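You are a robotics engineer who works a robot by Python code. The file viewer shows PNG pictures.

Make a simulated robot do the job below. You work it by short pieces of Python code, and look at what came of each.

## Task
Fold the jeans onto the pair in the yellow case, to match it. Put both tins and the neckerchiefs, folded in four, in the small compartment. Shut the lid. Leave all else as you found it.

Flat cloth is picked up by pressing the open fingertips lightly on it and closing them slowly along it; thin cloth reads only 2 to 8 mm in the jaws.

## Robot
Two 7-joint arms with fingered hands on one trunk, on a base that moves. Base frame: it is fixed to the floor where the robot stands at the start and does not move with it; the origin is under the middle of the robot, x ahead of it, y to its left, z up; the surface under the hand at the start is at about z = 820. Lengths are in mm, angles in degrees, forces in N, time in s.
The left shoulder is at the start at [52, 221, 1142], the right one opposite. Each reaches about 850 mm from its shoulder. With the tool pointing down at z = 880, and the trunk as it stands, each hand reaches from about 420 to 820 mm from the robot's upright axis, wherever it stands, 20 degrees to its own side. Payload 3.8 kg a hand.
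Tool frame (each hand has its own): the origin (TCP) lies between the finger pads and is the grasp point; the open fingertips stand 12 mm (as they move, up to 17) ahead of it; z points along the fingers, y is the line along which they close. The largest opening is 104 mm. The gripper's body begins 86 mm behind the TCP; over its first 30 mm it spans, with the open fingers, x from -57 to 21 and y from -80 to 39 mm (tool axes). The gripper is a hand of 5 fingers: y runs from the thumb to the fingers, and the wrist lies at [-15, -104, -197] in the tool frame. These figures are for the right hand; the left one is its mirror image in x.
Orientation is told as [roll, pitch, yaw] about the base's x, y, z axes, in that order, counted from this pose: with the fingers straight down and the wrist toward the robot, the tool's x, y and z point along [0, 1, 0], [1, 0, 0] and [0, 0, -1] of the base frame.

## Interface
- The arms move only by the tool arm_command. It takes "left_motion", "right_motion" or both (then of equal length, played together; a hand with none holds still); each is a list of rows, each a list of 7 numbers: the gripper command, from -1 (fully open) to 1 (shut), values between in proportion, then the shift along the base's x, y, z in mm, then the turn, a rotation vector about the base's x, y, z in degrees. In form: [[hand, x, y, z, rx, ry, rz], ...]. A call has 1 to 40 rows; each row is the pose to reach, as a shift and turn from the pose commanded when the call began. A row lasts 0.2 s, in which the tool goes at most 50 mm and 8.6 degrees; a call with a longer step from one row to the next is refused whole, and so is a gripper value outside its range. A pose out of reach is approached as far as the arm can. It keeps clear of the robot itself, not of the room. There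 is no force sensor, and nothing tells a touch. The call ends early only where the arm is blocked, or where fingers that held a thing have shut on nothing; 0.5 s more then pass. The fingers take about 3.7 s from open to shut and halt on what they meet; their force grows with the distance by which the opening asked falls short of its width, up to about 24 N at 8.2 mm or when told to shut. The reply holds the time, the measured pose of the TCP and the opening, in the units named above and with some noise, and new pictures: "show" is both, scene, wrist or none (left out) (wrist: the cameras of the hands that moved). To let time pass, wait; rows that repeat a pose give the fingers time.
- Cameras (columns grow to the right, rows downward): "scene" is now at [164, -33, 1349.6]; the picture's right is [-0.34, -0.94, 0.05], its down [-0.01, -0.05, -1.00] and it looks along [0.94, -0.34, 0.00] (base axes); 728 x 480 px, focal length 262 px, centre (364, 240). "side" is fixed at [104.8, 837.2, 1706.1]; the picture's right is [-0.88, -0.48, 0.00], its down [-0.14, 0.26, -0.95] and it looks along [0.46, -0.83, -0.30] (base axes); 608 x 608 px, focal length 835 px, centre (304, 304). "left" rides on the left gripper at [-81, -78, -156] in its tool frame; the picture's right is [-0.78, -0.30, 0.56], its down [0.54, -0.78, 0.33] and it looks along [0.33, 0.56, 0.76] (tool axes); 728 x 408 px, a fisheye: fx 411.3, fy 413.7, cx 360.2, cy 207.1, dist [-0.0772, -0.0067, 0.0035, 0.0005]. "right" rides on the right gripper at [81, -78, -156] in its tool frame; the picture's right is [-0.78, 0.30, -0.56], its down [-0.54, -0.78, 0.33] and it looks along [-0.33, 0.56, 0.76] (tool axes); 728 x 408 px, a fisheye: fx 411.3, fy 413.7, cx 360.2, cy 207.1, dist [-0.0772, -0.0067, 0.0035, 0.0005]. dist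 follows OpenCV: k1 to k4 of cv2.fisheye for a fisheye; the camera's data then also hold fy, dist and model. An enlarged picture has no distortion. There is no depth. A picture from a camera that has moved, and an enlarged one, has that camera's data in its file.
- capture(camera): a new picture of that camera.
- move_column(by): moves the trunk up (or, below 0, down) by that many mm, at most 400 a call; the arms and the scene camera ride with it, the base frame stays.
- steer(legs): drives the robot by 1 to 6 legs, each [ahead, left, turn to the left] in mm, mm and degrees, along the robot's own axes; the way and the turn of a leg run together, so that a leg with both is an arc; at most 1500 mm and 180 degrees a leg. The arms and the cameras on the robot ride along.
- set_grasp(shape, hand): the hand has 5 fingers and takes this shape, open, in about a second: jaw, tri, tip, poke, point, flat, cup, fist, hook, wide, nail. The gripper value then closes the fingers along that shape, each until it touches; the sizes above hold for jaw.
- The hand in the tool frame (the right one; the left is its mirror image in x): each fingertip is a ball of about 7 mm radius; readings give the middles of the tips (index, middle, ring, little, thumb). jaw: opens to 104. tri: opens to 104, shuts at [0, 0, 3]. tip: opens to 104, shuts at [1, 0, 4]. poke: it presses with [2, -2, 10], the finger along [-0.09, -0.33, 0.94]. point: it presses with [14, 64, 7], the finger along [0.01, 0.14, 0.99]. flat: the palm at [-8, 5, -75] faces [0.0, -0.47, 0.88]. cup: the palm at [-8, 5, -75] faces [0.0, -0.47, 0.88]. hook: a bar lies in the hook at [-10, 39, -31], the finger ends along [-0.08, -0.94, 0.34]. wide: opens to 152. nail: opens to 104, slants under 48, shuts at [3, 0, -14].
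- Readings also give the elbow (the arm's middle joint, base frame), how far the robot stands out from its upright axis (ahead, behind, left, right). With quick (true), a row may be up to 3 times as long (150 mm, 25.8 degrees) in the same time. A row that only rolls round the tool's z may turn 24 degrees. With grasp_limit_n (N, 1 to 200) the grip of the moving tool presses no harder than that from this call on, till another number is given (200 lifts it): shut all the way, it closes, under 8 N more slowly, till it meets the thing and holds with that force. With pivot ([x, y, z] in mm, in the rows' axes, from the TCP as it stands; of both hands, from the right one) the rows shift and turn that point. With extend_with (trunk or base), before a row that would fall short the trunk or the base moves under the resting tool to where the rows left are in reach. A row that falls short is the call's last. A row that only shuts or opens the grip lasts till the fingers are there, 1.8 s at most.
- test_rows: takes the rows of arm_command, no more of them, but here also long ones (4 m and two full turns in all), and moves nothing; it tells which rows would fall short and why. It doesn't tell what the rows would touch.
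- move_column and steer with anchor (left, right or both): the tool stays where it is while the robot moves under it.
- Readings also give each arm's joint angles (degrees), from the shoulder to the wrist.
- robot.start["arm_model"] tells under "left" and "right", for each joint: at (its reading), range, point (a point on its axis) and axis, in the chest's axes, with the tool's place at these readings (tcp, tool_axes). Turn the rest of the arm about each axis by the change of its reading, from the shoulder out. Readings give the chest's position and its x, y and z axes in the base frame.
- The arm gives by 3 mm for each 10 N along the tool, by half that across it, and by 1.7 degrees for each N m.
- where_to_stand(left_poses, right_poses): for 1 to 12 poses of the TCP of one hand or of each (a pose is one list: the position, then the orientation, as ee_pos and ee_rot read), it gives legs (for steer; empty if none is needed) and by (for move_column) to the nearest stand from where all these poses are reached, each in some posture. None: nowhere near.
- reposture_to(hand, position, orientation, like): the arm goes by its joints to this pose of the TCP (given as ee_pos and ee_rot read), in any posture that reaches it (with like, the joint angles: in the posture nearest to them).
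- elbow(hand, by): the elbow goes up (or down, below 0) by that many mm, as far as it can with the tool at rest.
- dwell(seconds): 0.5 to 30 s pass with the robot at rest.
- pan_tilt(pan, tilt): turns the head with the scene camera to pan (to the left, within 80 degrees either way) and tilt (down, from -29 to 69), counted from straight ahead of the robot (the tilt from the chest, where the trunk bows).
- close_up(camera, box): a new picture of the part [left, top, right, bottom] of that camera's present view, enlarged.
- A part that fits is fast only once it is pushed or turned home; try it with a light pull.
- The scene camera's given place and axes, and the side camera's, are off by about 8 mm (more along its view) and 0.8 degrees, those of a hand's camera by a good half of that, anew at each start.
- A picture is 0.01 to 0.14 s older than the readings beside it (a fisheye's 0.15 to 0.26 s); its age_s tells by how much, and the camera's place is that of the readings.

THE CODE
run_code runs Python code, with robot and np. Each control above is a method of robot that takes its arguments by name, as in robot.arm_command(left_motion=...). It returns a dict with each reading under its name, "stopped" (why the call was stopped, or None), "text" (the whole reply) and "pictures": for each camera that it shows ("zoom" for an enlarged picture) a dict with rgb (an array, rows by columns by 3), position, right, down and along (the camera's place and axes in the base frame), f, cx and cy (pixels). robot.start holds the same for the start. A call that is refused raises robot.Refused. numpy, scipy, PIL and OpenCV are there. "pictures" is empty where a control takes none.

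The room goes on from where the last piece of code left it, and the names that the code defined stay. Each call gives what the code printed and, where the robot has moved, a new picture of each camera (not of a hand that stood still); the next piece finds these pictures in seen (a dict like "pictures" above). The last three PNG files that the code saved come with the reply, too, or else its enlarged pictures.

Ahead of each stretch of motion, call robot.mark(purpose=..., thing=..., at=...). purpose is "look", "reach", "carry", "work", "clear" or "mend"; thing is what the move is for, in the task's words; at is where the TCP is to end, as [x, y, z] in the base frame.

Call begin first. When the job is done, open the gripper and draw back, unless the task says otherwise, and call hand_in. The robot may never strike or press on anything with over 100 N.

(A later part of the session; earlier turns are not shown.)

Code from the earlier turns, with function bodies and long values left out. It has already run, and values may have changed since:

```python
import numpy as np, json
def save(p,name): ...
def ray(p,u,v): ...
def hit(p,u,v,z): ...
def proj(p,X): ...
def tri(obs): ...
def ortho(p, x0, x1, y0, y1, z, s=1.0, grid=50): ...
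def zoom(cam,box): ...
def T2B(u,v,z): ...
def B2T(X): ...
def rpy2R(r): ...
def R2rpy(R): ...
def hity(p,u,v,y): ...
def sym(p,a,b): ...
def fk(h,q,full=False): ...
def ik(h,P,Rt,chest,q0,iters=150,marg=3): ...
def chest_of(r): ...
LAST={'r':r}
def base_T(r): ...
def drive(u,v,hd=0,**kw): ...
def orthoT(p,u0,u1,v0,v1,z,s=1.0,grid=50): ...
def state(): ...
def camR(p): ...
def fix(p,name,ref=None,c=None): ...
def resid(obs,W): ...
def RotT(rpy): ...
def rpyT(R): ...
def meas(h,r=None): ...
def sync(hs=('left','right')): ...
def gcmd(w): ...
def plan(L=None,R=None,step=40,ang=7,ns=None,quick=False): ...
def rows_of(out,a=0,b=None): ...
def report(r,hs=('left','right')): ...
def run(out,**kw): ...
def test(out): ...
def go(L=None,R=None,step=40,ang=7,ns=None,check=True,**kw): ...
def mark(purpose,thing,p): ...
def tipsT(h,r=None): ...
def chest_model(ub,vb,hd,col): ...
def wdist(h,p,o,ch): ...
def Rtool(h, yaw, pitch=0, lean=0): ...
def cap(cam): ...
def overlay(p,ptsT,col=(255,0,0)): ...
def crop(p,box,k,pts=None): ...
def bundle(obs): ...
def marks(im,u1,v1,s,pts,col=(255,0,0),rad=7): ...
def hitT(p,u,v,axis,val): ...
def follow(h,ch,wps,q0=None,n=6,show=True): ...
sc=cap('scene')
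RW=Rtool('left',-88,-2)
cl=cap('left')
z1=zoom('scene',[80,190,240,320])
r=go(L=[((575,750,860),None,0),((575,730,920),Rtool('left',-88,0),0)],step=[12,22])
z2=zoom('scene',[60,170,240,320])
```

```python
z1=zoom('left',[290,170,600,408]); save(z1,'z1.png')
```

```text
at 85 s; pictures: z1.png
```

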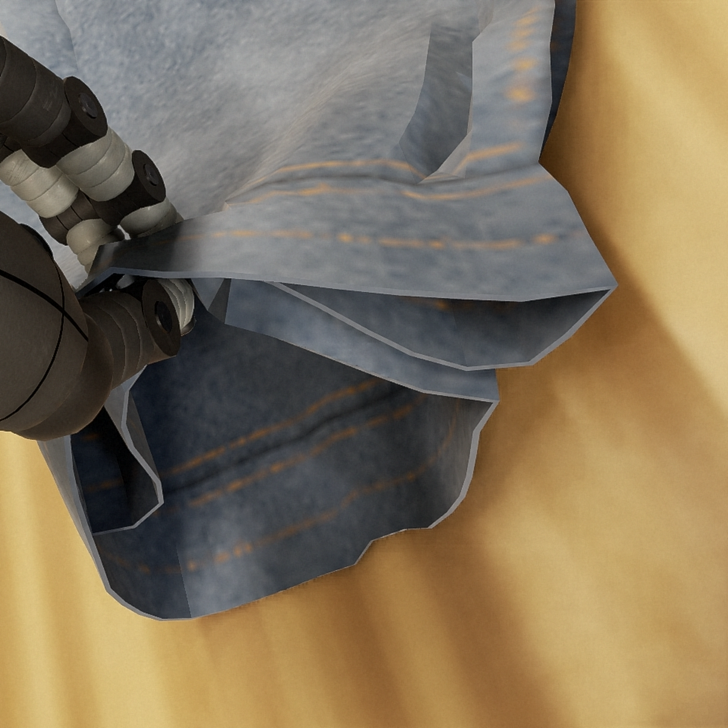

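```python
mark('work','jeans waistband',(575,120,880))
r=go(L=[((575,640,1020),Rtool('left',-88,0),0),((575,520,1092),Rtool('left',-89,0),0),((575,410,1108),Rtool('left',-89,4),0),((575,295,1078),Rtool('left',-90,10),0),((575,185,990),Rtool('left',-90,17),0),((575,135,915),Rtool('left',-90,20),0)],step=[30,36,36,36,30,22])
z1=zoom('scene',[270,170,540,350]); save(z1,'z1.png')
```

```text
test 27 rows: every row is in reach
t 91.1 rows 27
left T [574.7 132.8 915.3] rpy [  0.4  20.  -89.7] err [-0.3 -2.2  0.3] w 4.3 elbow [ 416.   444.9 1133. ] q [ 96 -12 -87  53  93 -76 -27]
at 91 s; pictures: scene, left, side, z1.png
```

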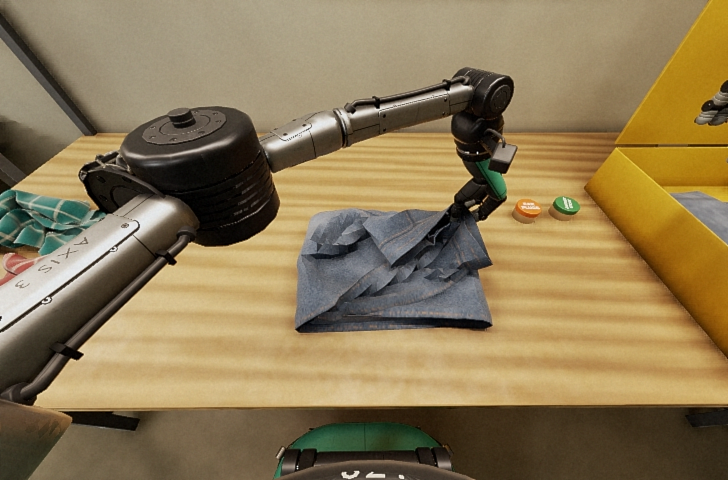

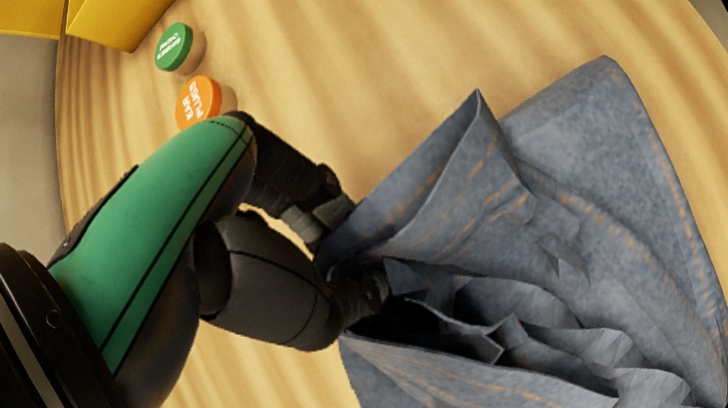

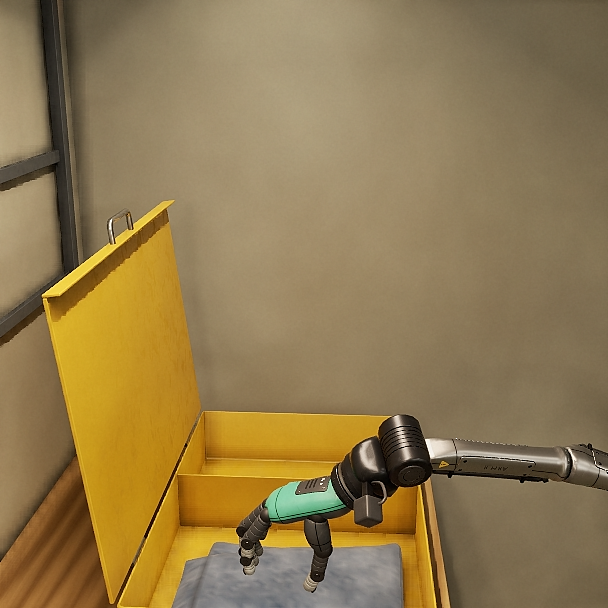

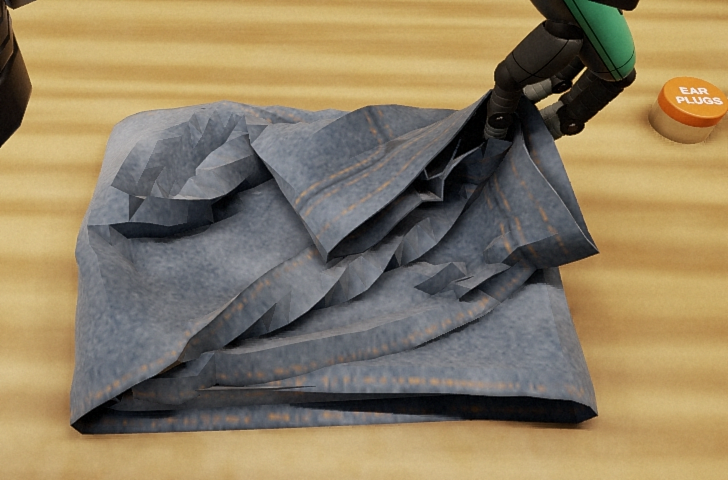

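```python
sc=cap('scene'); rs=robot.capture(camera='scene')['pictures']['scene']
zz=zoom('scene',[280,180,510,340]); save(orthoT(fix(zz,'scene',rs),350,750,0,500,860,2.2),'o1.png')
z2=zoom('left',[290,170,620,408]); save(z2,'z2.png')
z3=zoom('scene',[350,190,490,280]); save(z3,'z3.png')
```

```text
at 91 s; pictures: o1.png, z2.png, z3.png
```

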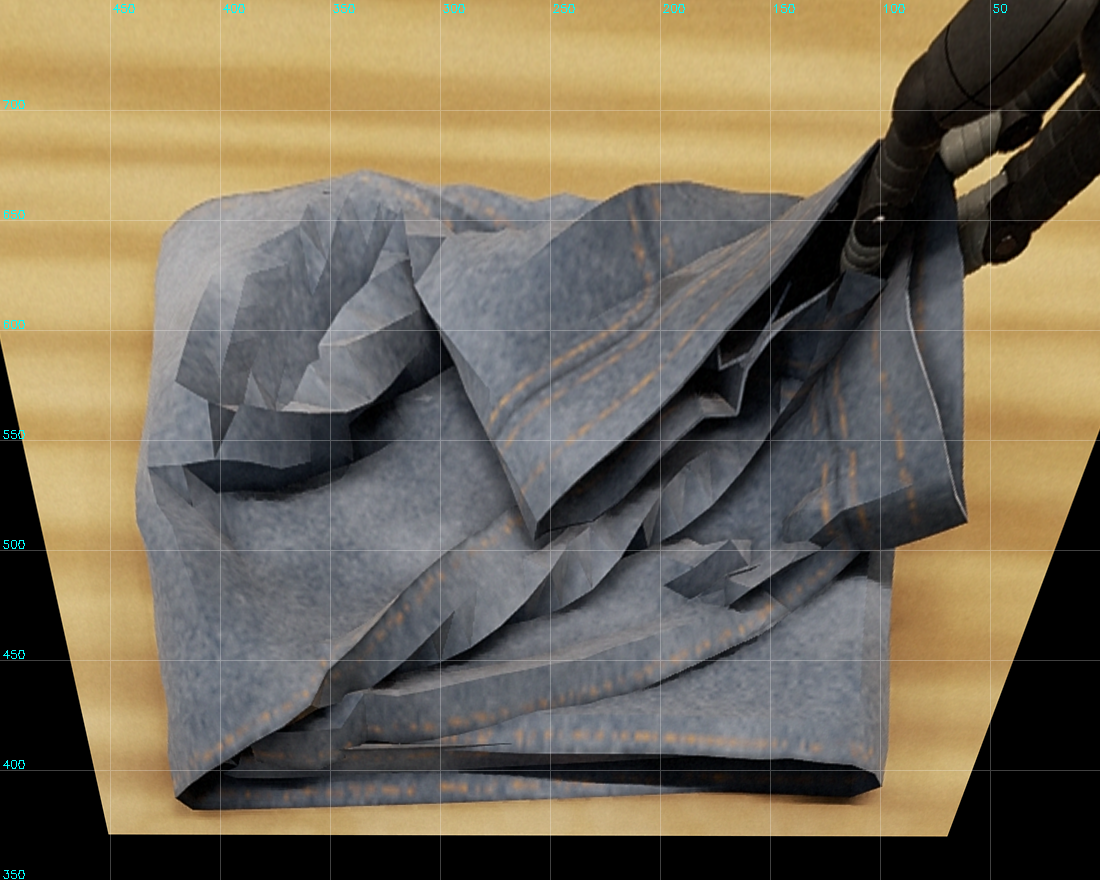

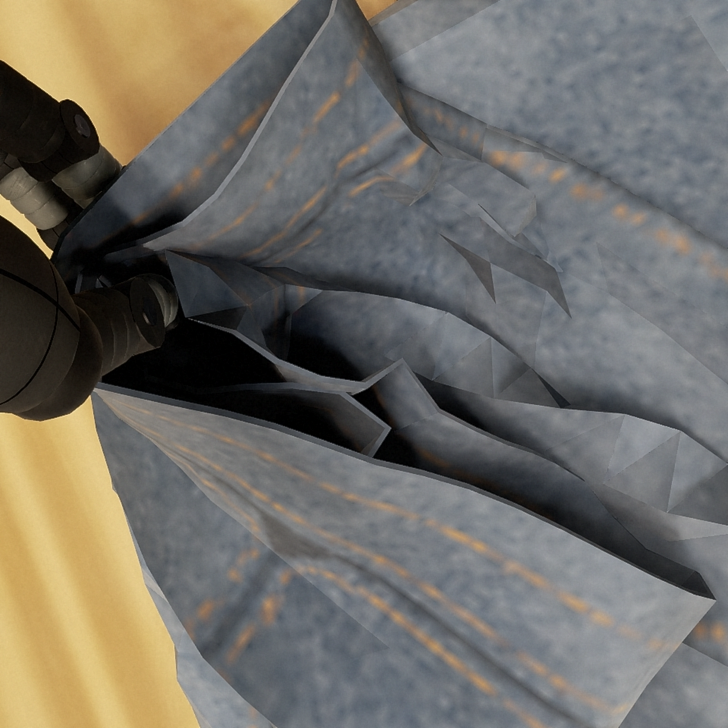

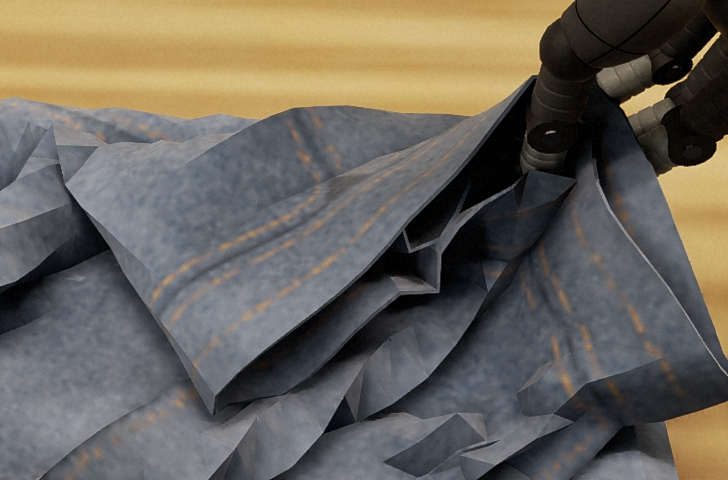

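```python
r=go(L=[((575,118,880),None,0)],step=12)
mark('clear','jeans waistband',(560,60,1000))
r=go(L=[((575,110,884),Rtool('left',-90,12),36),((575,80,905),Rtool('left',-88,8),44),((570,110,1010),Rtool('left',-70,0),60)],ns=[6,3,5])
rs=robot.capture(camera='scene')['pictures']['scene']
zz=zoom('scene',[280,180,520,340]); save(orthoT(fix(zz,'scene',rs),350,750,0,500,860,2.2),'o1.png'); save(zz,'z1.png')
```

```text
test 4 rows: every row is in reach
t 92.6 rows 4
left T [574.8 116.7 881. ] rpy [  0.4  20.  -89.7] err [-0.2 -1.3  1. ] w 4.3 elbow [ 407.9  422.3 1116. ] q [ 92 -16 -88  46  91 -73 -29]
test 14 rows: every row is in reach
t 95.9 rows 14
left T [ 569.   108.9 1011.6] rpy [ -0.1  -0.1 -70.1] err [-1.  -1.1  1.6] w 58.9 elbow [ 427.4  516.8 1171.9] q [103   3 -85  76  91 -59   4]
at 96 s; pictures: scene, left, side, o1.png, z1.png
```

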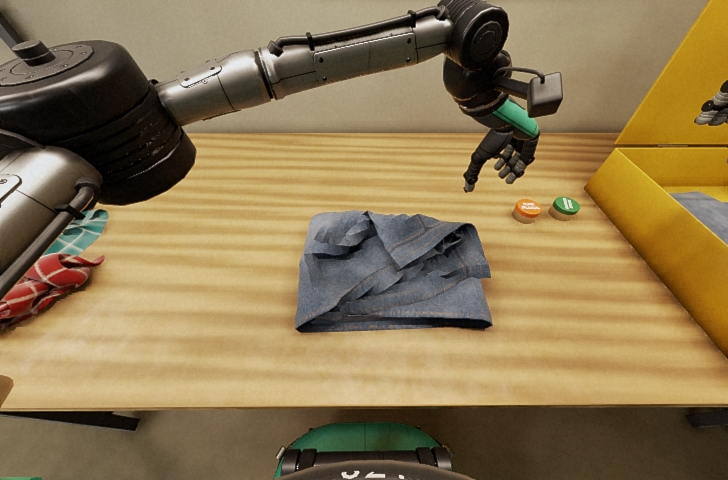

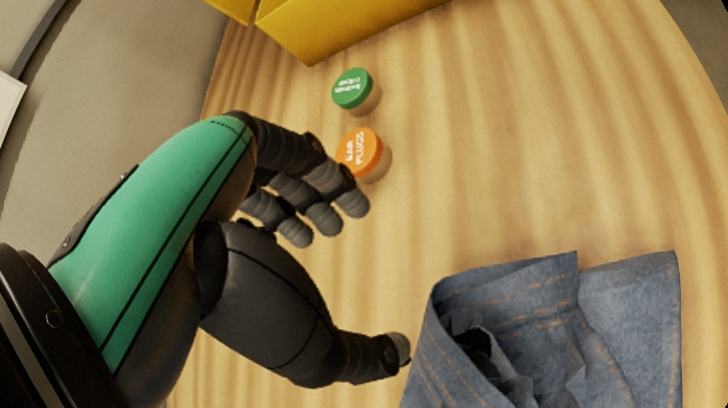

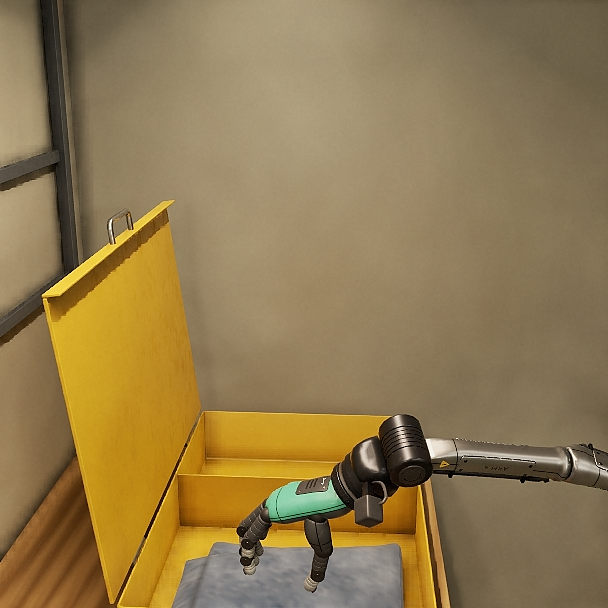

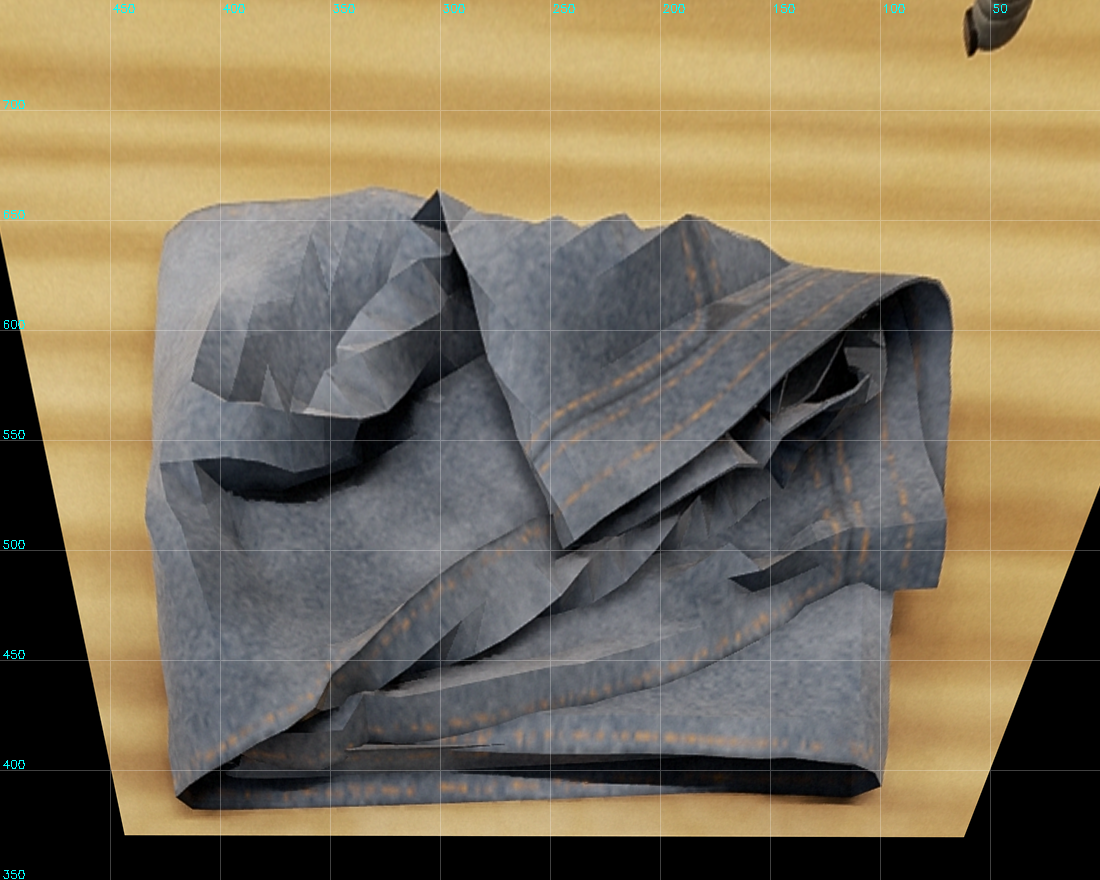

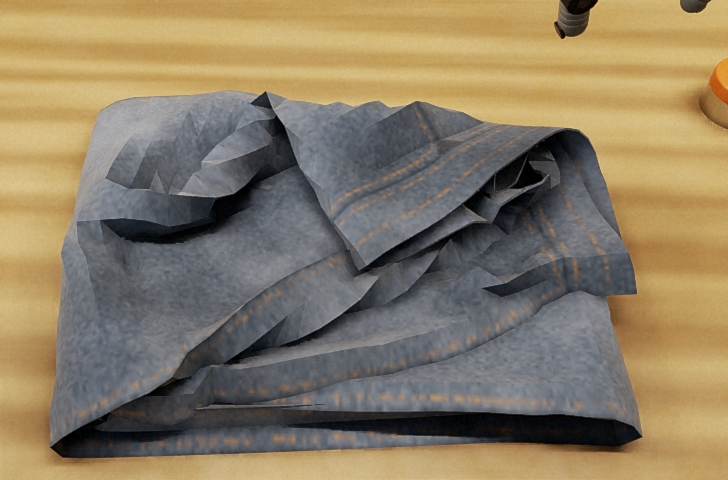

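```python
mark('mend','jeans waistband',(560,400,1000))
r=go(L=[((555,400,1000),Rtool('left',-85,-12),70)],step=45)
rs=robot.capture(camera='scene')['pictures']['scene']; rl=robot.capture(camera='left')['pictures']['left']
za=fix(zoom('scene',[290,190,510,340]),'scene',rs); save(za,'z1.png')
```

```text
test 7 rows: every row is in reach
t 98.5 rows 7
left T [ 554.7  399.6 1001.9] rpy [  0.  -12.  -84.8] err [-0.3 -0.4  1.9] w 70.7 elbow [ 315.3  761.2 1115.1] q [ 86  57 -70 106 118 -62 -43]
at 99 s; pictures: scene, left, side, z1.png
```

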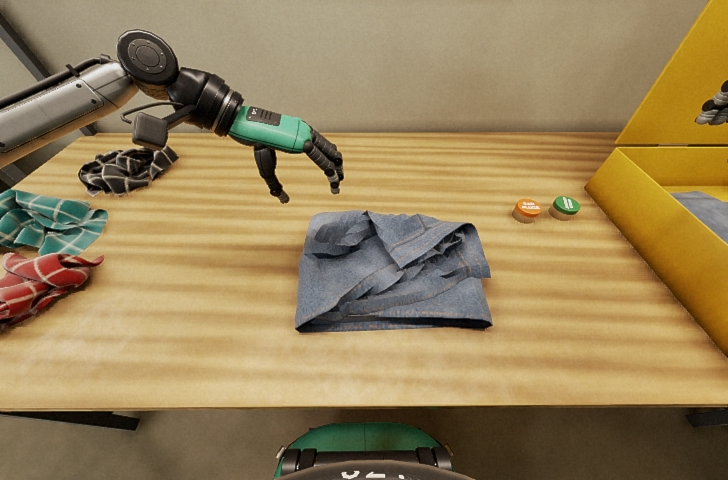

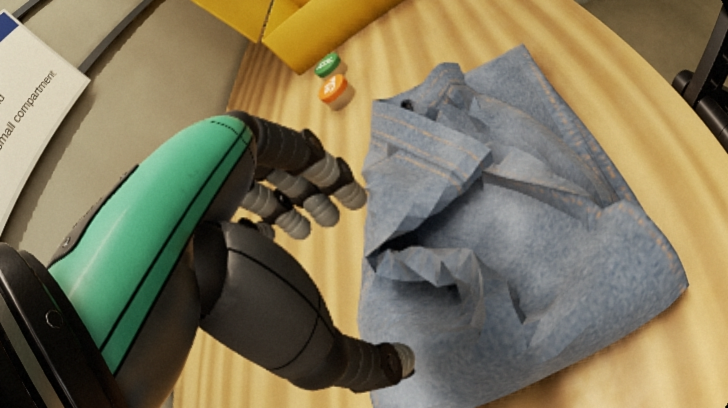

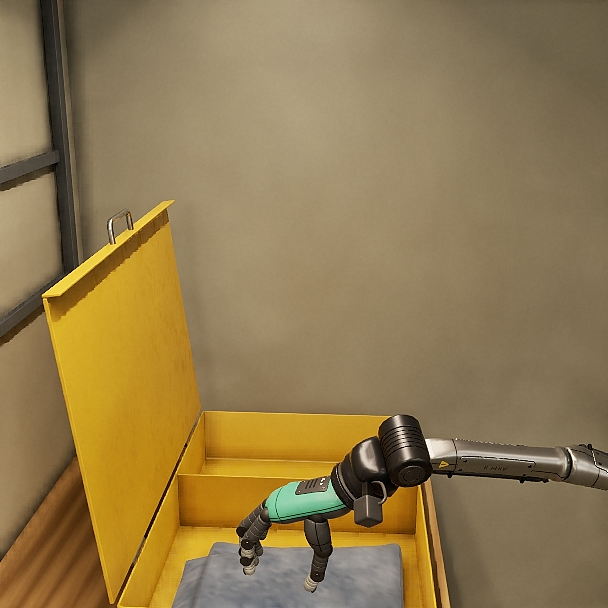

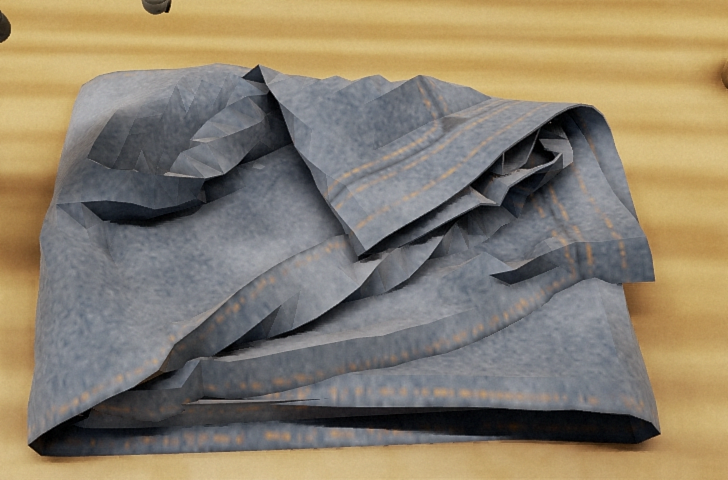

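```python
zb=fix(zoom('left',[350,45,600,345]),'left',rl); save(zb,'z2.png')
zc=fix(zoom('scene',[385,205,495,290]),'scene',rs); save(zc,'z3.png')
```

```text
at 99 s; pictures: z2.png, z3.png
```

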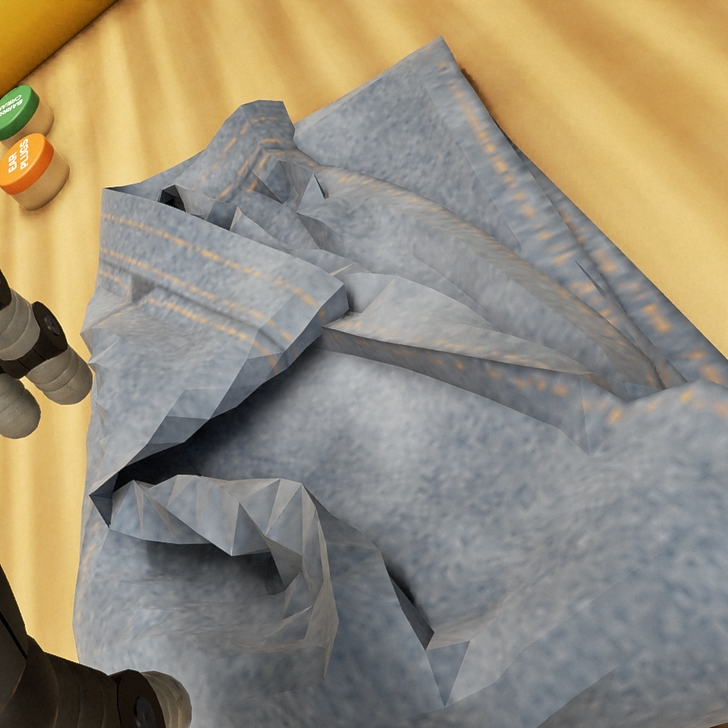

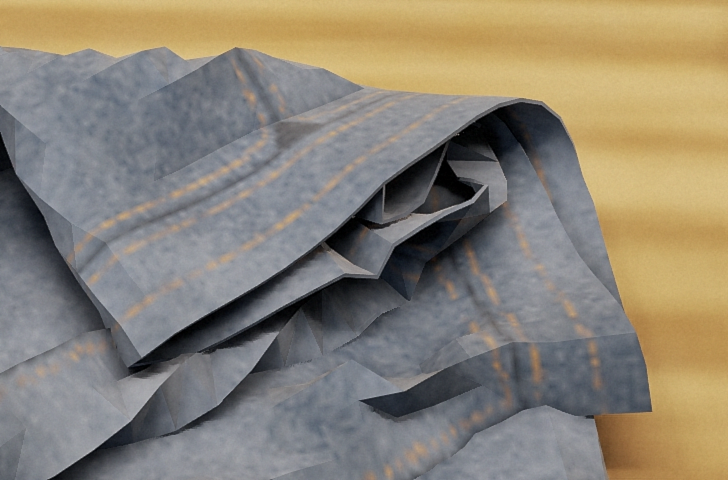

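```python
for nme,o in {'corner':[(za,360,257),(zb,349,311),(zc,130,369)],'cornerTop':[(za,357,232),(zb,345,287)],'C':[(za,455,124),(zb,145,288),(zc,295,131)],'A':[(za,654,281),(zb,283,102)],'B':[(zc,490,186),(zb,174,187)],'peak':[(za,259,65),(zb,91,495)],'kneeNear':[(za,660,434),(zb,443,38)],'crotch':[(za,166,175),(zb,302,482)]}.items():
    X,e=tri(o); print(nme,B2T(X),e)
# waistband top edge: sample along the scene picture, match to the line in the hand picture
a,b=np.array([130,193.]),np.array([345,287.])
for uv in [(200,313),(300,256),(380,192),(450,135),(500,103)]:
    best=min(((abs(np.cross(b-a,proj(zb,hit(zc,*uv,z))[0]-a))/np.linalg.norm(b-a),z) for z in np.arange(850,930,.5)))
    print(uv,B2T(hit(zc,*uv,best[1])))
```

```text
corner [500.2 243.3 857.2] [1.5, 2.8, 1.3]
cornerTop [496.9 249.7 881.2] [5.8, 5.8]
C [585.3 178.3 880.7] [1.7, 3.7, 2.3]
A [481.7  75.4 859. ] [1.7, 1.7]
B [553.4 118.4 884.2] [4.6, 4.6]
peak [622.9 302.  896. ] [1.8, 1.8]
kneeNear [397.4  93.4 845.6] [1.1, 1.1]
crotch [526.7 353.8 908.1] [2.8, 2.8]
(200, 313) [509.8 221.  878. ]
(300, 256) [530.7 185.4 881.5]
(380, 192) [550.3 157.  891.5]
(450, 135) [567.8 131.8 901. ]
(500, 103) [579.5 112.8 904.5]
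at 99 s; pictures: none, as the robot has not moved
```

```python
for yaw,pit in [(35,-50),(25,-45),(15,-45),(35,-35)]:
    RM=Rtool('right',yaw,pit)
    print(yaw,pit)
    out=plan(R=[((520,60,990),Rtool('right',yaw*.6,pit*.7),40),((545,128,905),RM,28),((580,152,891),RM,28),((640,115,930),RM,0),((690,100,880),RM,0)])
    test(out)
ch=chest_of(state())
follow('right',ch,[((520,60,990),Rtool('right',15,-30)),((580,152,891),Rtool('right',25,-45)),((690,100,880),Rtool('right',25,-45))])
```

```text
35 -50
test 16 rows: right hand would fall short: row 4, 5, 6, 7, 8, 9, 10, 11, 12, 13, 14, 15, 16 (row 4: joint 4 at its end (1 is at the shoulder); short by 19.0 mm and 3.0 degrees; another posture of the arm reaches the last pose; with extend_with the robot looks for a place from which the rows are in reach)
25 -45
test 16 rows: right hand would fall short: row 4, 5, 6, 7, 8, 9, 10, 11, 12, 13, 14, 15, 16 (row 4: joint 4 at its end (1 is at the shoulder); short by 26.0 mm and 3.0 degrees; another posture of the arm reaches the last pose; with extend_with the robot looks for a place from which the rows are in reach)
15 -45
test 16 rows: right hand would fall short: row 4, 5, 6, 7, 8, 9, 10, 11, 12, 13, 14, 15, 16 (row 4: joint 4 at its end (1 is at the shoulder); short by 37.0 mm and 4.0 degrees; another posture of the arm reaches the last pose; with extend_with the robot looks for a place from which the rows are in reach)
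35 -35
test 16 rows: right hand would fall short: row 5, 6, 9, 10, 11, 12, 13, 14, 15, 16 (row 5: joint 4 at its end (1 is at the shoulder); short by 13.0 mm and 2.0 degrees; another posture of the arm reaches the last pose; with extend_with the robot looks for a place from which the rows are in reach)
   (520, 60, 990) e35 [  74  104  -76  141 -144   23 -122] elbow [ 102. -202. 1168.]
   (580, 152, 891) e94 [ 132   99 -144  135 -161   10 -124] elbow [ 128. -203. 1107.]
   (690, 100, 880) e0 [  20   54  -27  105 -154    8 -153] elbow [ 204. -139.  969.]
at 99 s; pictures: scene, side
```

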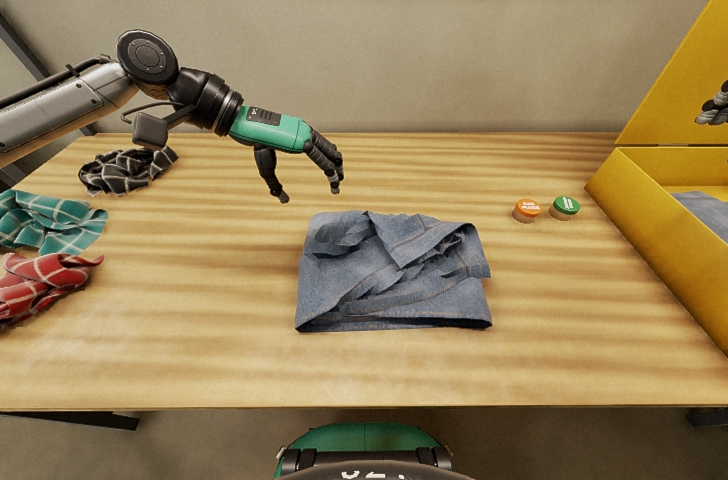

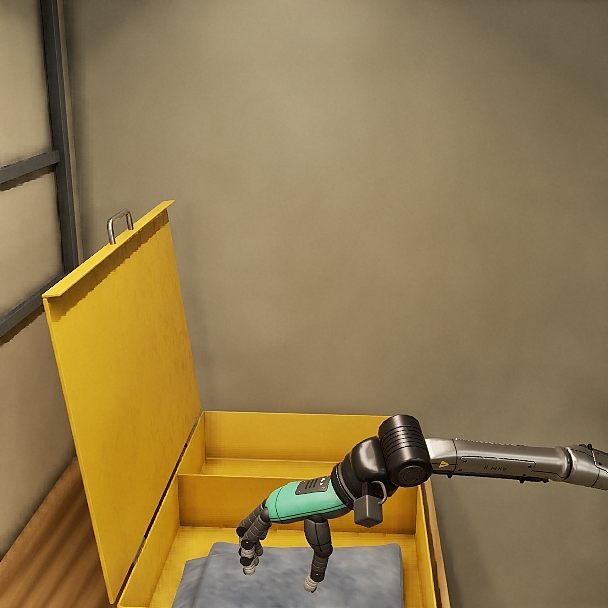

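```python
for yaw,pit in [(35,-50),(35,-40),(25,-45),(45,-45)]:
    RM=Rtool('right',yaw,pit)
    print(yaw,pit)
    out=plan(R=[((590,-30,1000),Rtool('right',yaw*.3,-20),40),((570,90,935),Rtool('right',yaw*.8,pit*.8),30),((552,133,903),RM,28),((580,152,891),RM,28),((640,115,930),RM,0),((690,100,880),RM,0)])
    test(out)
```

```text
35 -50
test 17 rows: right hand would fall short: row 9, 10, 11, 12, 13, 14, 15, 16, 17 (row 9: joint 3, 5 at its end (1 is at the shoulder); short by 20.0 mm and 4.0 degrees; another posture of the arm reaches the last pose; with extend_with the robot looks for a place from which the rows are in reach)
35 -40
test 17 rows: right hand would fall short: row 10, 11, 12, 13, 14, 15, 16, 17 (row 10: joint 5 at its end (1 is at the shoulder); short by 29.0 mm and 5.0 degrees; another posture of the arm reaches the last pose; with extend_with the robot looks for a place from which the rows are in reach)
25 -45
test 17 rows: right hand would fall short: row 9, 10, 11, 12, 13, 14, 15, 16, 17 (row 9: joint 3, 5 at its end (1 is at the shoulder); short by 27.0 mm and 4.0 degrees; another posture of the arm reaches the last pose; with extend_with the robot looks for a place from which the rows are in reach)
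45 -45
test 17 rows: every row is in reach
at 99 s; pictures: scene, side
```

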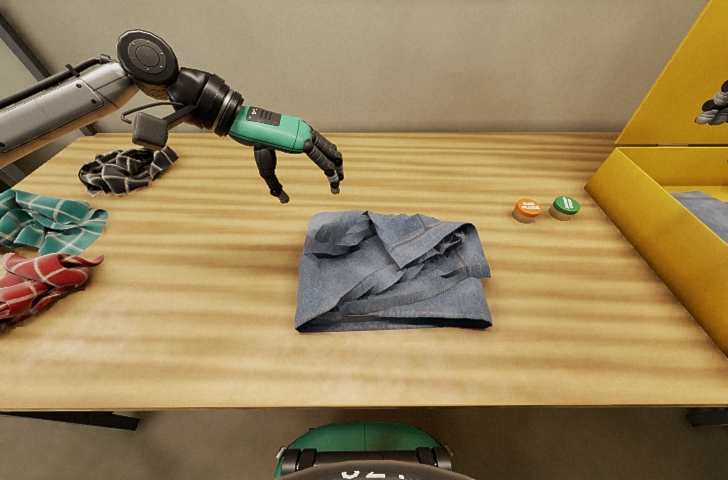

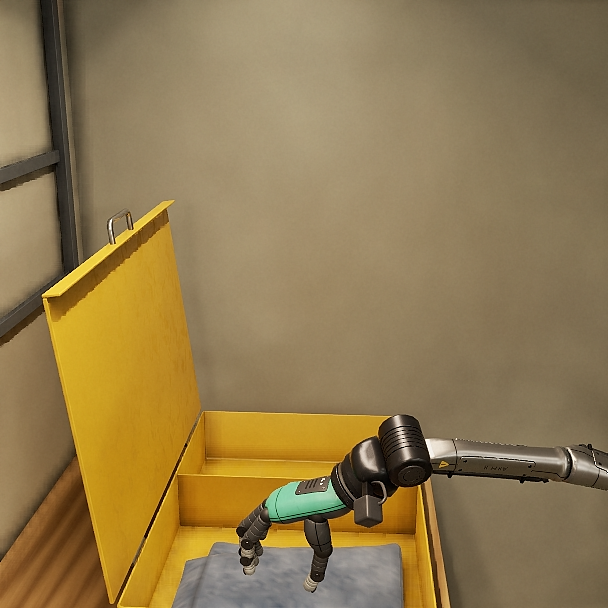

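```python
RM=Rtool('right',40,-45)
ch=chest_of(state())
for q0 in ([70,70,-50,115,60,-30,20],[60,60,50,115,-60,-30,20],[75,80,-60,120,80,-30,0]):
    q,e=ik('right',T2B(545,100,990),Rtool('right',35,-30),ch,q0); print(np.round(q),round(e),B2T(ch[0]+ch[1]@fk('right',q,True)[2][3]).round())
    if e<1: follow('right',ch,[((552,131,903),RM),((580,152,891),RM),((690,100,880),RM),((550,120,880),Rtool('right',70,-20)),((485,90,880),Rtool('right',80,-20))],q0=q)
```

```text
[ 55. 100. -56. 137.  67. -13.  22.] 0 [ 133. -204. 1173.]
   (552, 131, 903) e0 [ 117   87 -144  127  -96  -21  165] elbow [ 180. -203. 1132.]
   (580, 152, 891) e0 [ 114   75 -143  122  -84  -28  159] elbow [ 237. -189. 1146.]
   (690, 100, 880) e33 [  92   67 -115  102  -90  -21  169] elbow [ 275. -171. 1116.]
   (550, 120, 880) e0 [ 101   77 -112  110  -38   35  105] elbow [ 234. -190. 1137.]
   (485, 90, 880) e0 [ 101   87 -112  114  -37   48   95] elbow [ 185. -202. 1134.]
[  8.  21.  19. 137.  60. -78. -19.] 0 [168. -24. 874.]
   (552, 131, 903) e0 [ -6   8  17 127  75 -58 -54] elbow [ 94.  39. 857.]
   (580, 152, 891) e0 [ -2   7  13 122  71 -56 -55] elbow [116.  47. 853.]
   (690, 100, 880) e0 [ 20  12  13  95  77 -57 -62] elbow [223.  21. 870.]
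   (550, 120, 880) e0 [ 17  28   6 110  80 -87 -53] elbow [207. -54. 895.]
   (485, 90, 880) e0 [  8  32  14 114  91 -95 -60] elbow [169. -72. 899.]
[ 66.  99. -67. 137.  69. -14.  19.] 0 [ 131. -205. 1163.]
   (552, 131, 903) e0 [ 117   87 -144  127  -96  -21  165] elbow [ 180. -203. 1132.]
   (580, 152, 891) e0 [ 114   75 -143  122  -84  -28  159] elbow [ 237. -189. 1146.]
   (690, 100, 880) e33 [  92   67 -115  102  -90  -21  169] elbow [ 275. -171. 1116.]
   (550, 120, 880) e0 [ 101   77 -112  110  -38   35  105] elbow [ 234. -190. 1137.]
   (485, 90, 880) e0 [ 101   87 -112  114  -37   48   95] elbow [ 185. -202. 1134.]
at 99 s; pictures: none, as the robot has not moved
```

```python
def rpyB(Rm): return [float(a) for a in R2rpy(Rm)]
Ph=(548,118,965); Rh=Rtool('right',40,-38)
q,e=ik('right',T2B(*Ph),Rh,ch,[25,55,-10,130,70,-50,-10]); print(np.round(q),e,B2T(ch[0]+ch[1]@fk('right',q,True)[2][3]).round())
follow('right',ch,[((552,131,903),RM),((580,152,891),RM),((690,100,880),RM)],q0=q)
mark('mend','jeans waistband',(580,152,891))
r=robot.reposture_to(hand='right',position=[float(a) for a in T2B(*Ph)],orientation=rpyB(Rh),like=[float(a) for a in q]); LAST['r']=r
print(r['stopped'],r['time']); sync(['right']); report(r)
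```

```text
[-12.  54.  15. 134.  80. -34. -21.] 0.01693431904921094 [ 108. -152.  977.]
   (552, 131, 903) e0 [-15  44   7 127  92 -25 -49] elbow [  86. -118.  940.]
   (580, 152, 891) e0 [ -5  43  -3 122  86 -23 -44] elbow [ 119. -111.  928.]
   (690, 100, 880) e0 [ 18  37  -7  95 100 -35 -61] elbow [210. -83. 916.]
None 102.7
left T [ 554.5  399.8 1001.7] rpy [  0.  -12.  -84.8] err [-0.5 -0.2  1.7] w 70.7 elbow [ 315.3  761.1 1117.2] q [ 87  57 -72 106 118 -62 -43]
right T [548.  117.4 964. ] rpy [ -0.  -37.9  39.8] err [0. 0. 0.] w 58.9 elbow [ 110.1 -170.7 1009. ] q [-16  61  16 134  82 -27 -19]
at 103 s; pictures: scene, right, side
```

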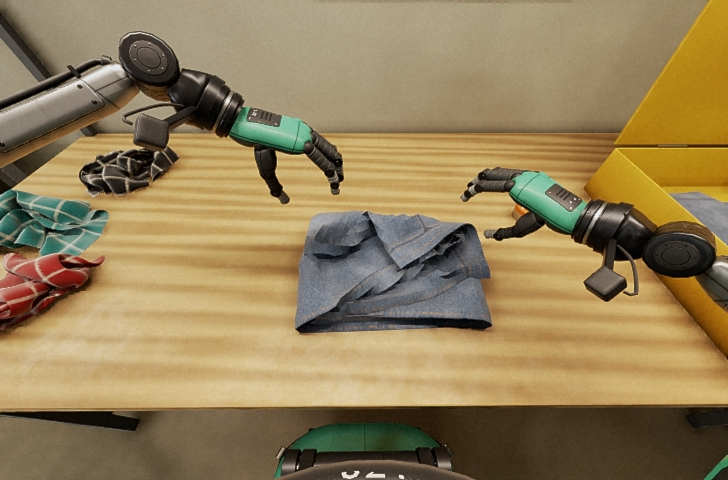

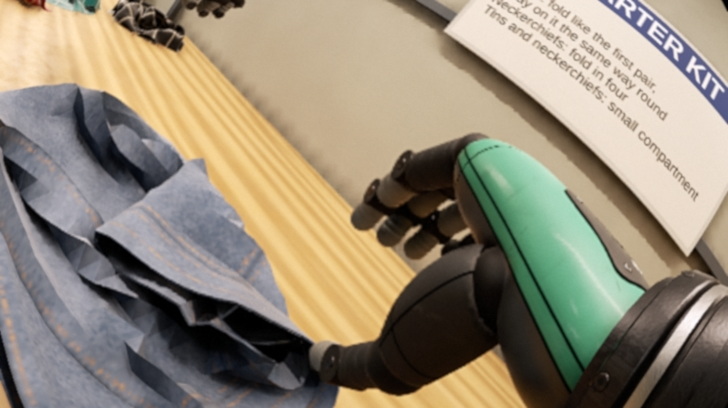

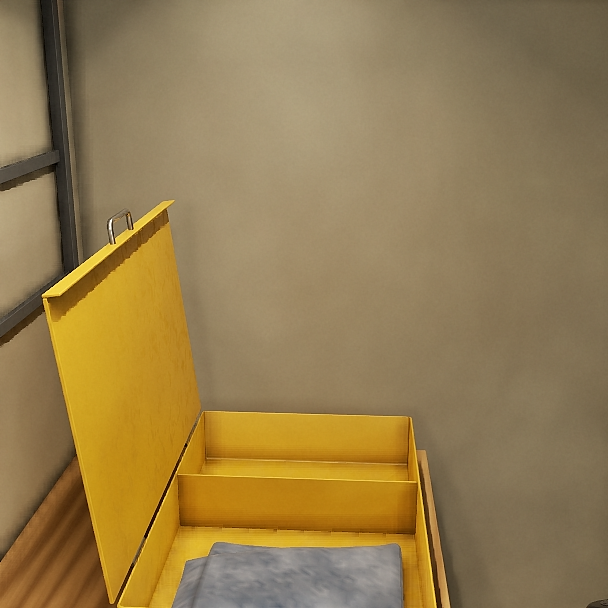

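```python
RM=Rtool('right',38,-48)
r=go(R=[((548,134,915),RM,30)],ns=[6])
print(tipsT('right'))
rs=robot.capture(camera='scene')['pictures']['scene']; rr_=robot.capture(camera='right')['pictures']['right']
zd=fix(zoom('right',[150,170,440,408]),'right',rr_); save(zd,'z1.png')
ze=fix(zoom('scene',[385,195,520,290]),'scene',rs); save(overlay(ze,tipsT('right')),'z2.png')
```

```text
test 6 rows: every row is in reach
t 104.3 rows 6
right T [548.5 134.2 915.7] rpy [ -0.1 -48.   38.3] err [0.5 0.2 0.7] w 30.4 elbow [  80.5 -130.1  956.9] q [-18  48   6 130  96 -17 -51]
[[557.5 148.8 927.9]
 [568.6 136.2 929.8]
 [578.2 123.5 932.2]
 [582.1 105.4 942.5]
 [539.3 127.4 900.1]]
at 104 s; pictures: scene, right, side, z1.png, z2.png
```

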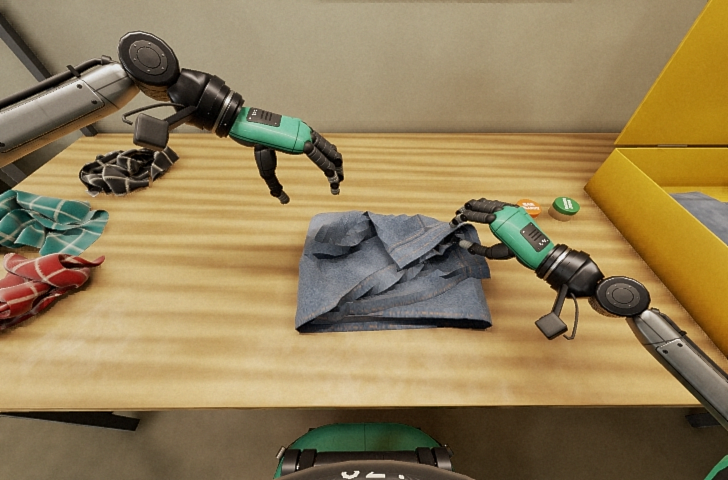

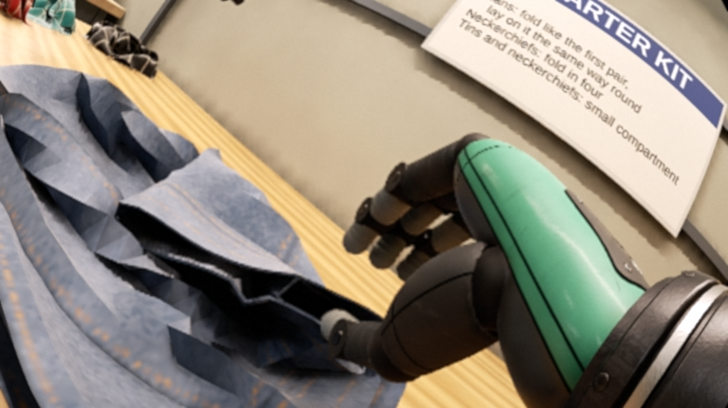

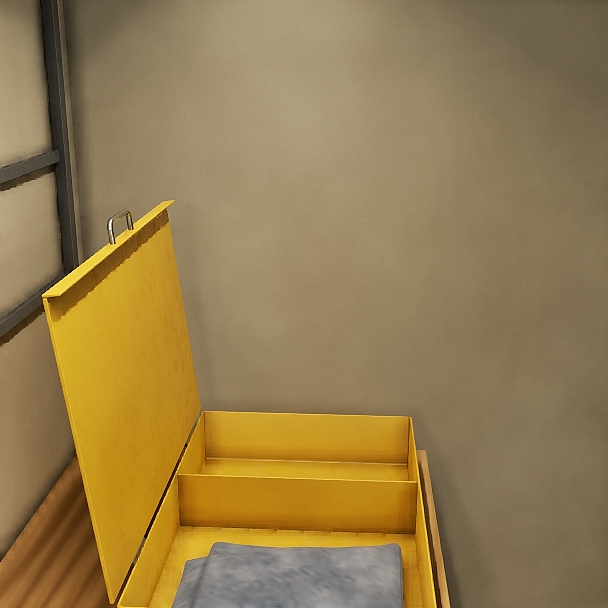

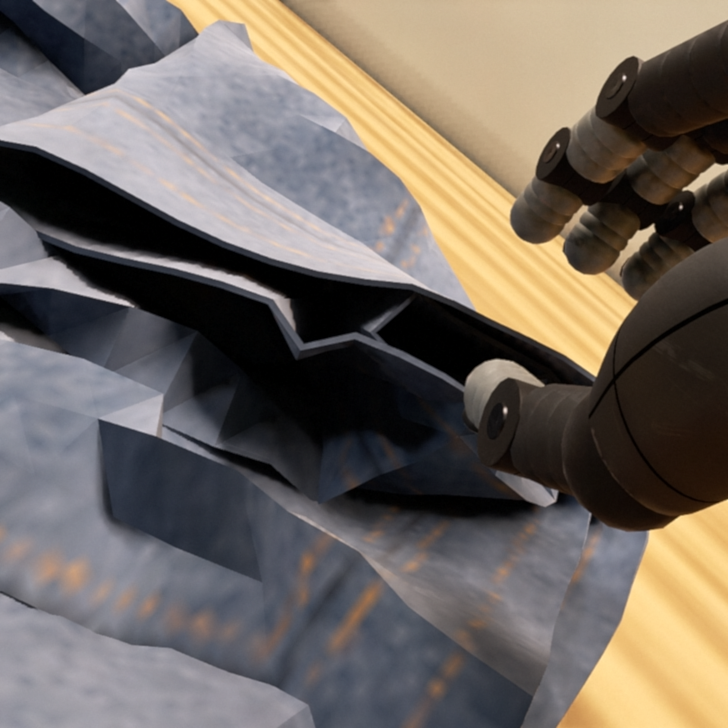

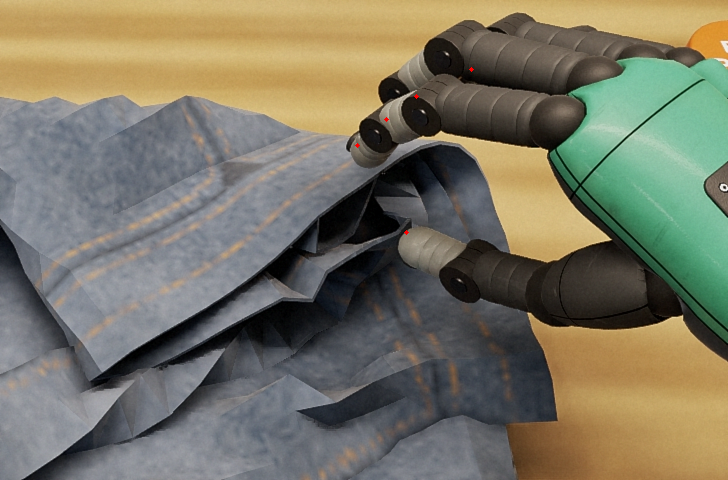

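```python
def align(p,Xtold,uv):
    # shift the camera sideways so that a told point falls on its seen pixel
    d=ray(p,*uv); X=T2B(*Xtold); foot=np.array(p['position'])+d*((X-np.array(p['position']))@d)
    q=dict(p); q['position']=np.array(p['position'])+(X-foot); print('shift',B2T(X-foot)); return q
ze2=align(ze,tipsT('right')[4],(417,246))
for nme,o in {'Cinner':[(zd,370,334),(ze2,317,254)],'topAbove':[(zd,415,293),(ze2,320,218)],'kink':[(zd,301,353),(ze2,313,301)],'kink2':[(zd,274,300),(ze2,278,290)],'C':[(zd,385,266),(ze2,232,173)]}.items():
    X,e=tri(o); print(nme,B2T(X),e)
line=np.array([[200,238],[300,272],[415,293],[500,328],[590,378]],float)
def dline(uv,line):
    d=[]
    for a,b in zip(line[:-1],line[1:]):
        t=np.clip((uv-a)@(b-a)/((b-a)@(b-a)),0,1); d.append(np.linalg.norm(a+t*(b-a)-uv))
    return min(d)
for uv in [(240,288),(290,250),(320,218),(378,175),(420,147)]:
    best=min(((dline(proj(zd,hit(ze2,*uv,z))[0],line),z) for z in np.arange(860,930,.5)))
    print(uv,B2T(hit(ze2,*uv,best[1])),round(best[0]))
```

```text
shift [4.8 3.6 2.1]
Cinner [545.7 160.7 885.8] [1.4, 1.4]
topAbove [553.7 160.7 897.7] [1.3, 1.3]
kink [527.9 164.2 879.7] [1.4, 1.4]
kink2 [530.  177.9 883.1] [1.9, 1.9]
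C [588.6 186.1 884.7] [1.2, 1.2]
(240, 288) [531.9 191.1 884.5] 0
(290, 250) [544.1 171.7 892. ] 1
(320, 218) [555.6 159.3 897. ] 0
(378, 175) [574.3 134.  900.5] 0
(420, 147) [585.8 116.  904. ] 17
at 104 s; pictures: none, as the robot has not moved
```

```python
r=go(R=[((562,148,909),None,30),((573,156,903.5),None,30),((587,166,898),None,30)],ns=[2,2,2])
zd=zoom('right',[190,170,440,400]); ze=zoom('scene',[385,195,520,290])
save(zd,'z1.png'); save(ze,'z2.png')
```

```text
test 6 rows: every row is in reach
t 106.0 rows 6
right T [587.2 165.3 899.1] rpy [ -0.1 -47.9  38.2] err [ 0.2 -0.7  1.1] w 30.7 elbow [ 130.8 -126.2  942.9] q [ -2  48  -9 123  82 -14 -38]
at 106 s; pictures: scene, right, side, z1.png, z2.png
```

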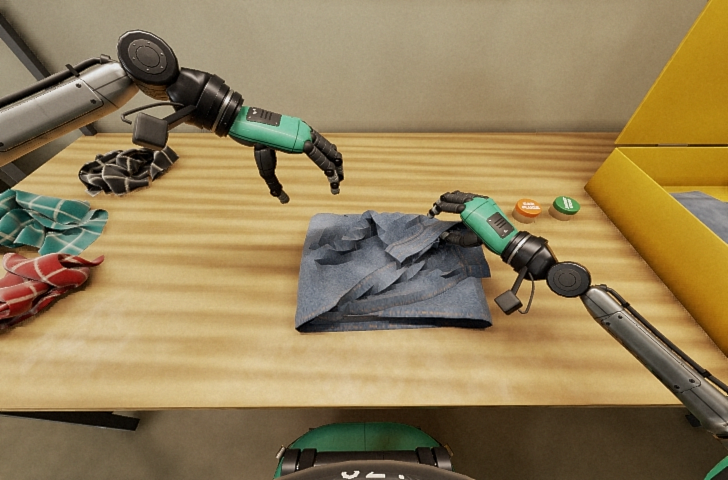

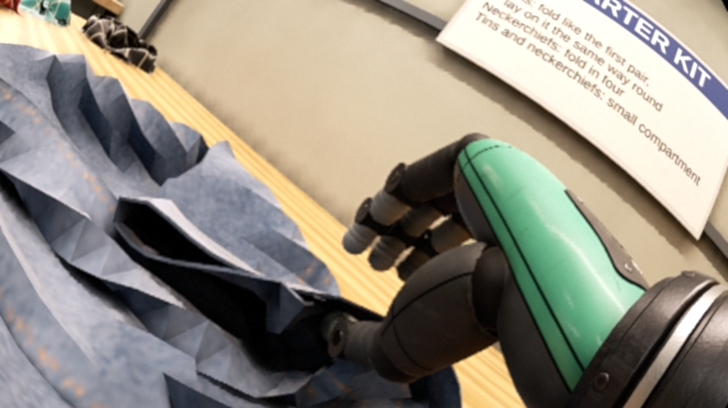

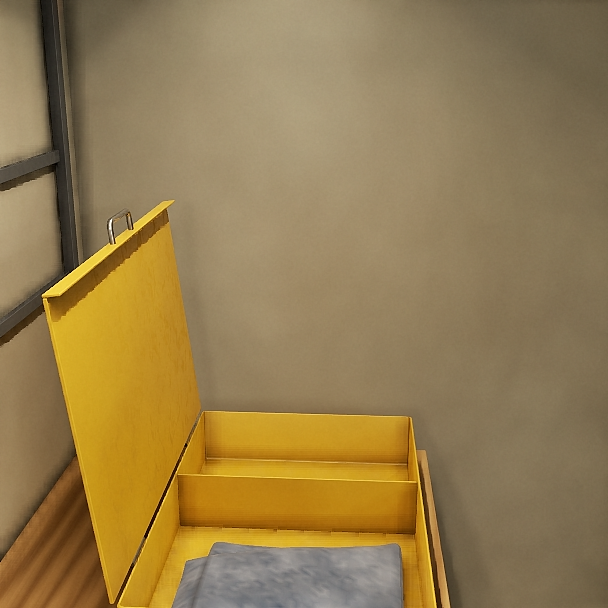

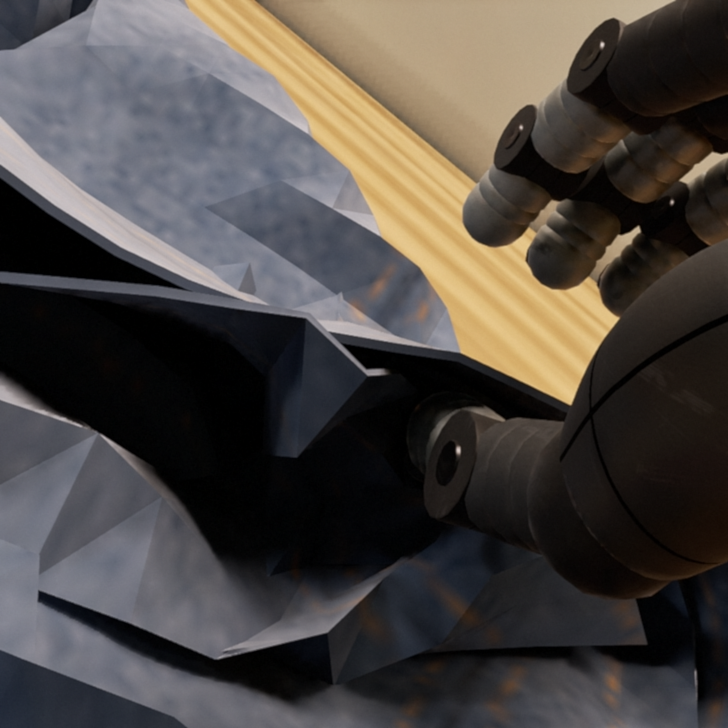

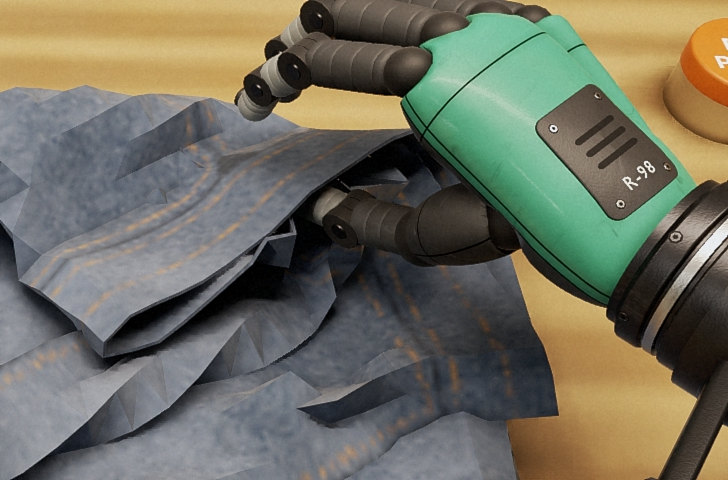

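```python
r=go(R=[((592,170,897),None,22),((592,170,893),None,0),(None,None,0)],ns=[2,5,1],grasp_limit_n=14)
r=go(R=[((625,140,930),None,0)],step=16)
zd=zoom('right',[100,140,440,408]); ze=zoom('scene',[290,170,520,340])
save(zd,'z1.png'); save(ze,'z2.png')
```

```text
test 8 rows: every row is in reach
t 109.3 rows 8
right T [592.  169.6 893.8] rpy [ -0.1 -47.9  38.3] err [ 0.  -0.4  0.8] w 5.9 elbow [ 136.1 -122.   939.1] q [ -1  47 -11 121  81 -13 -38]
test 4 rows: every row is in reach
t 110.6 rows 4
right T [625.3 139.9 931. ] rpy [ -0.1 -47.9  38.3] err [ 0.3 -0.1  1. ] w 4.0 elbow [ 162.7 -131.9  951.1] q [  6  50  -8 118  88 -19 -38]
at 111 s; pictures: scene, right, side, z1.png, z2.png
```

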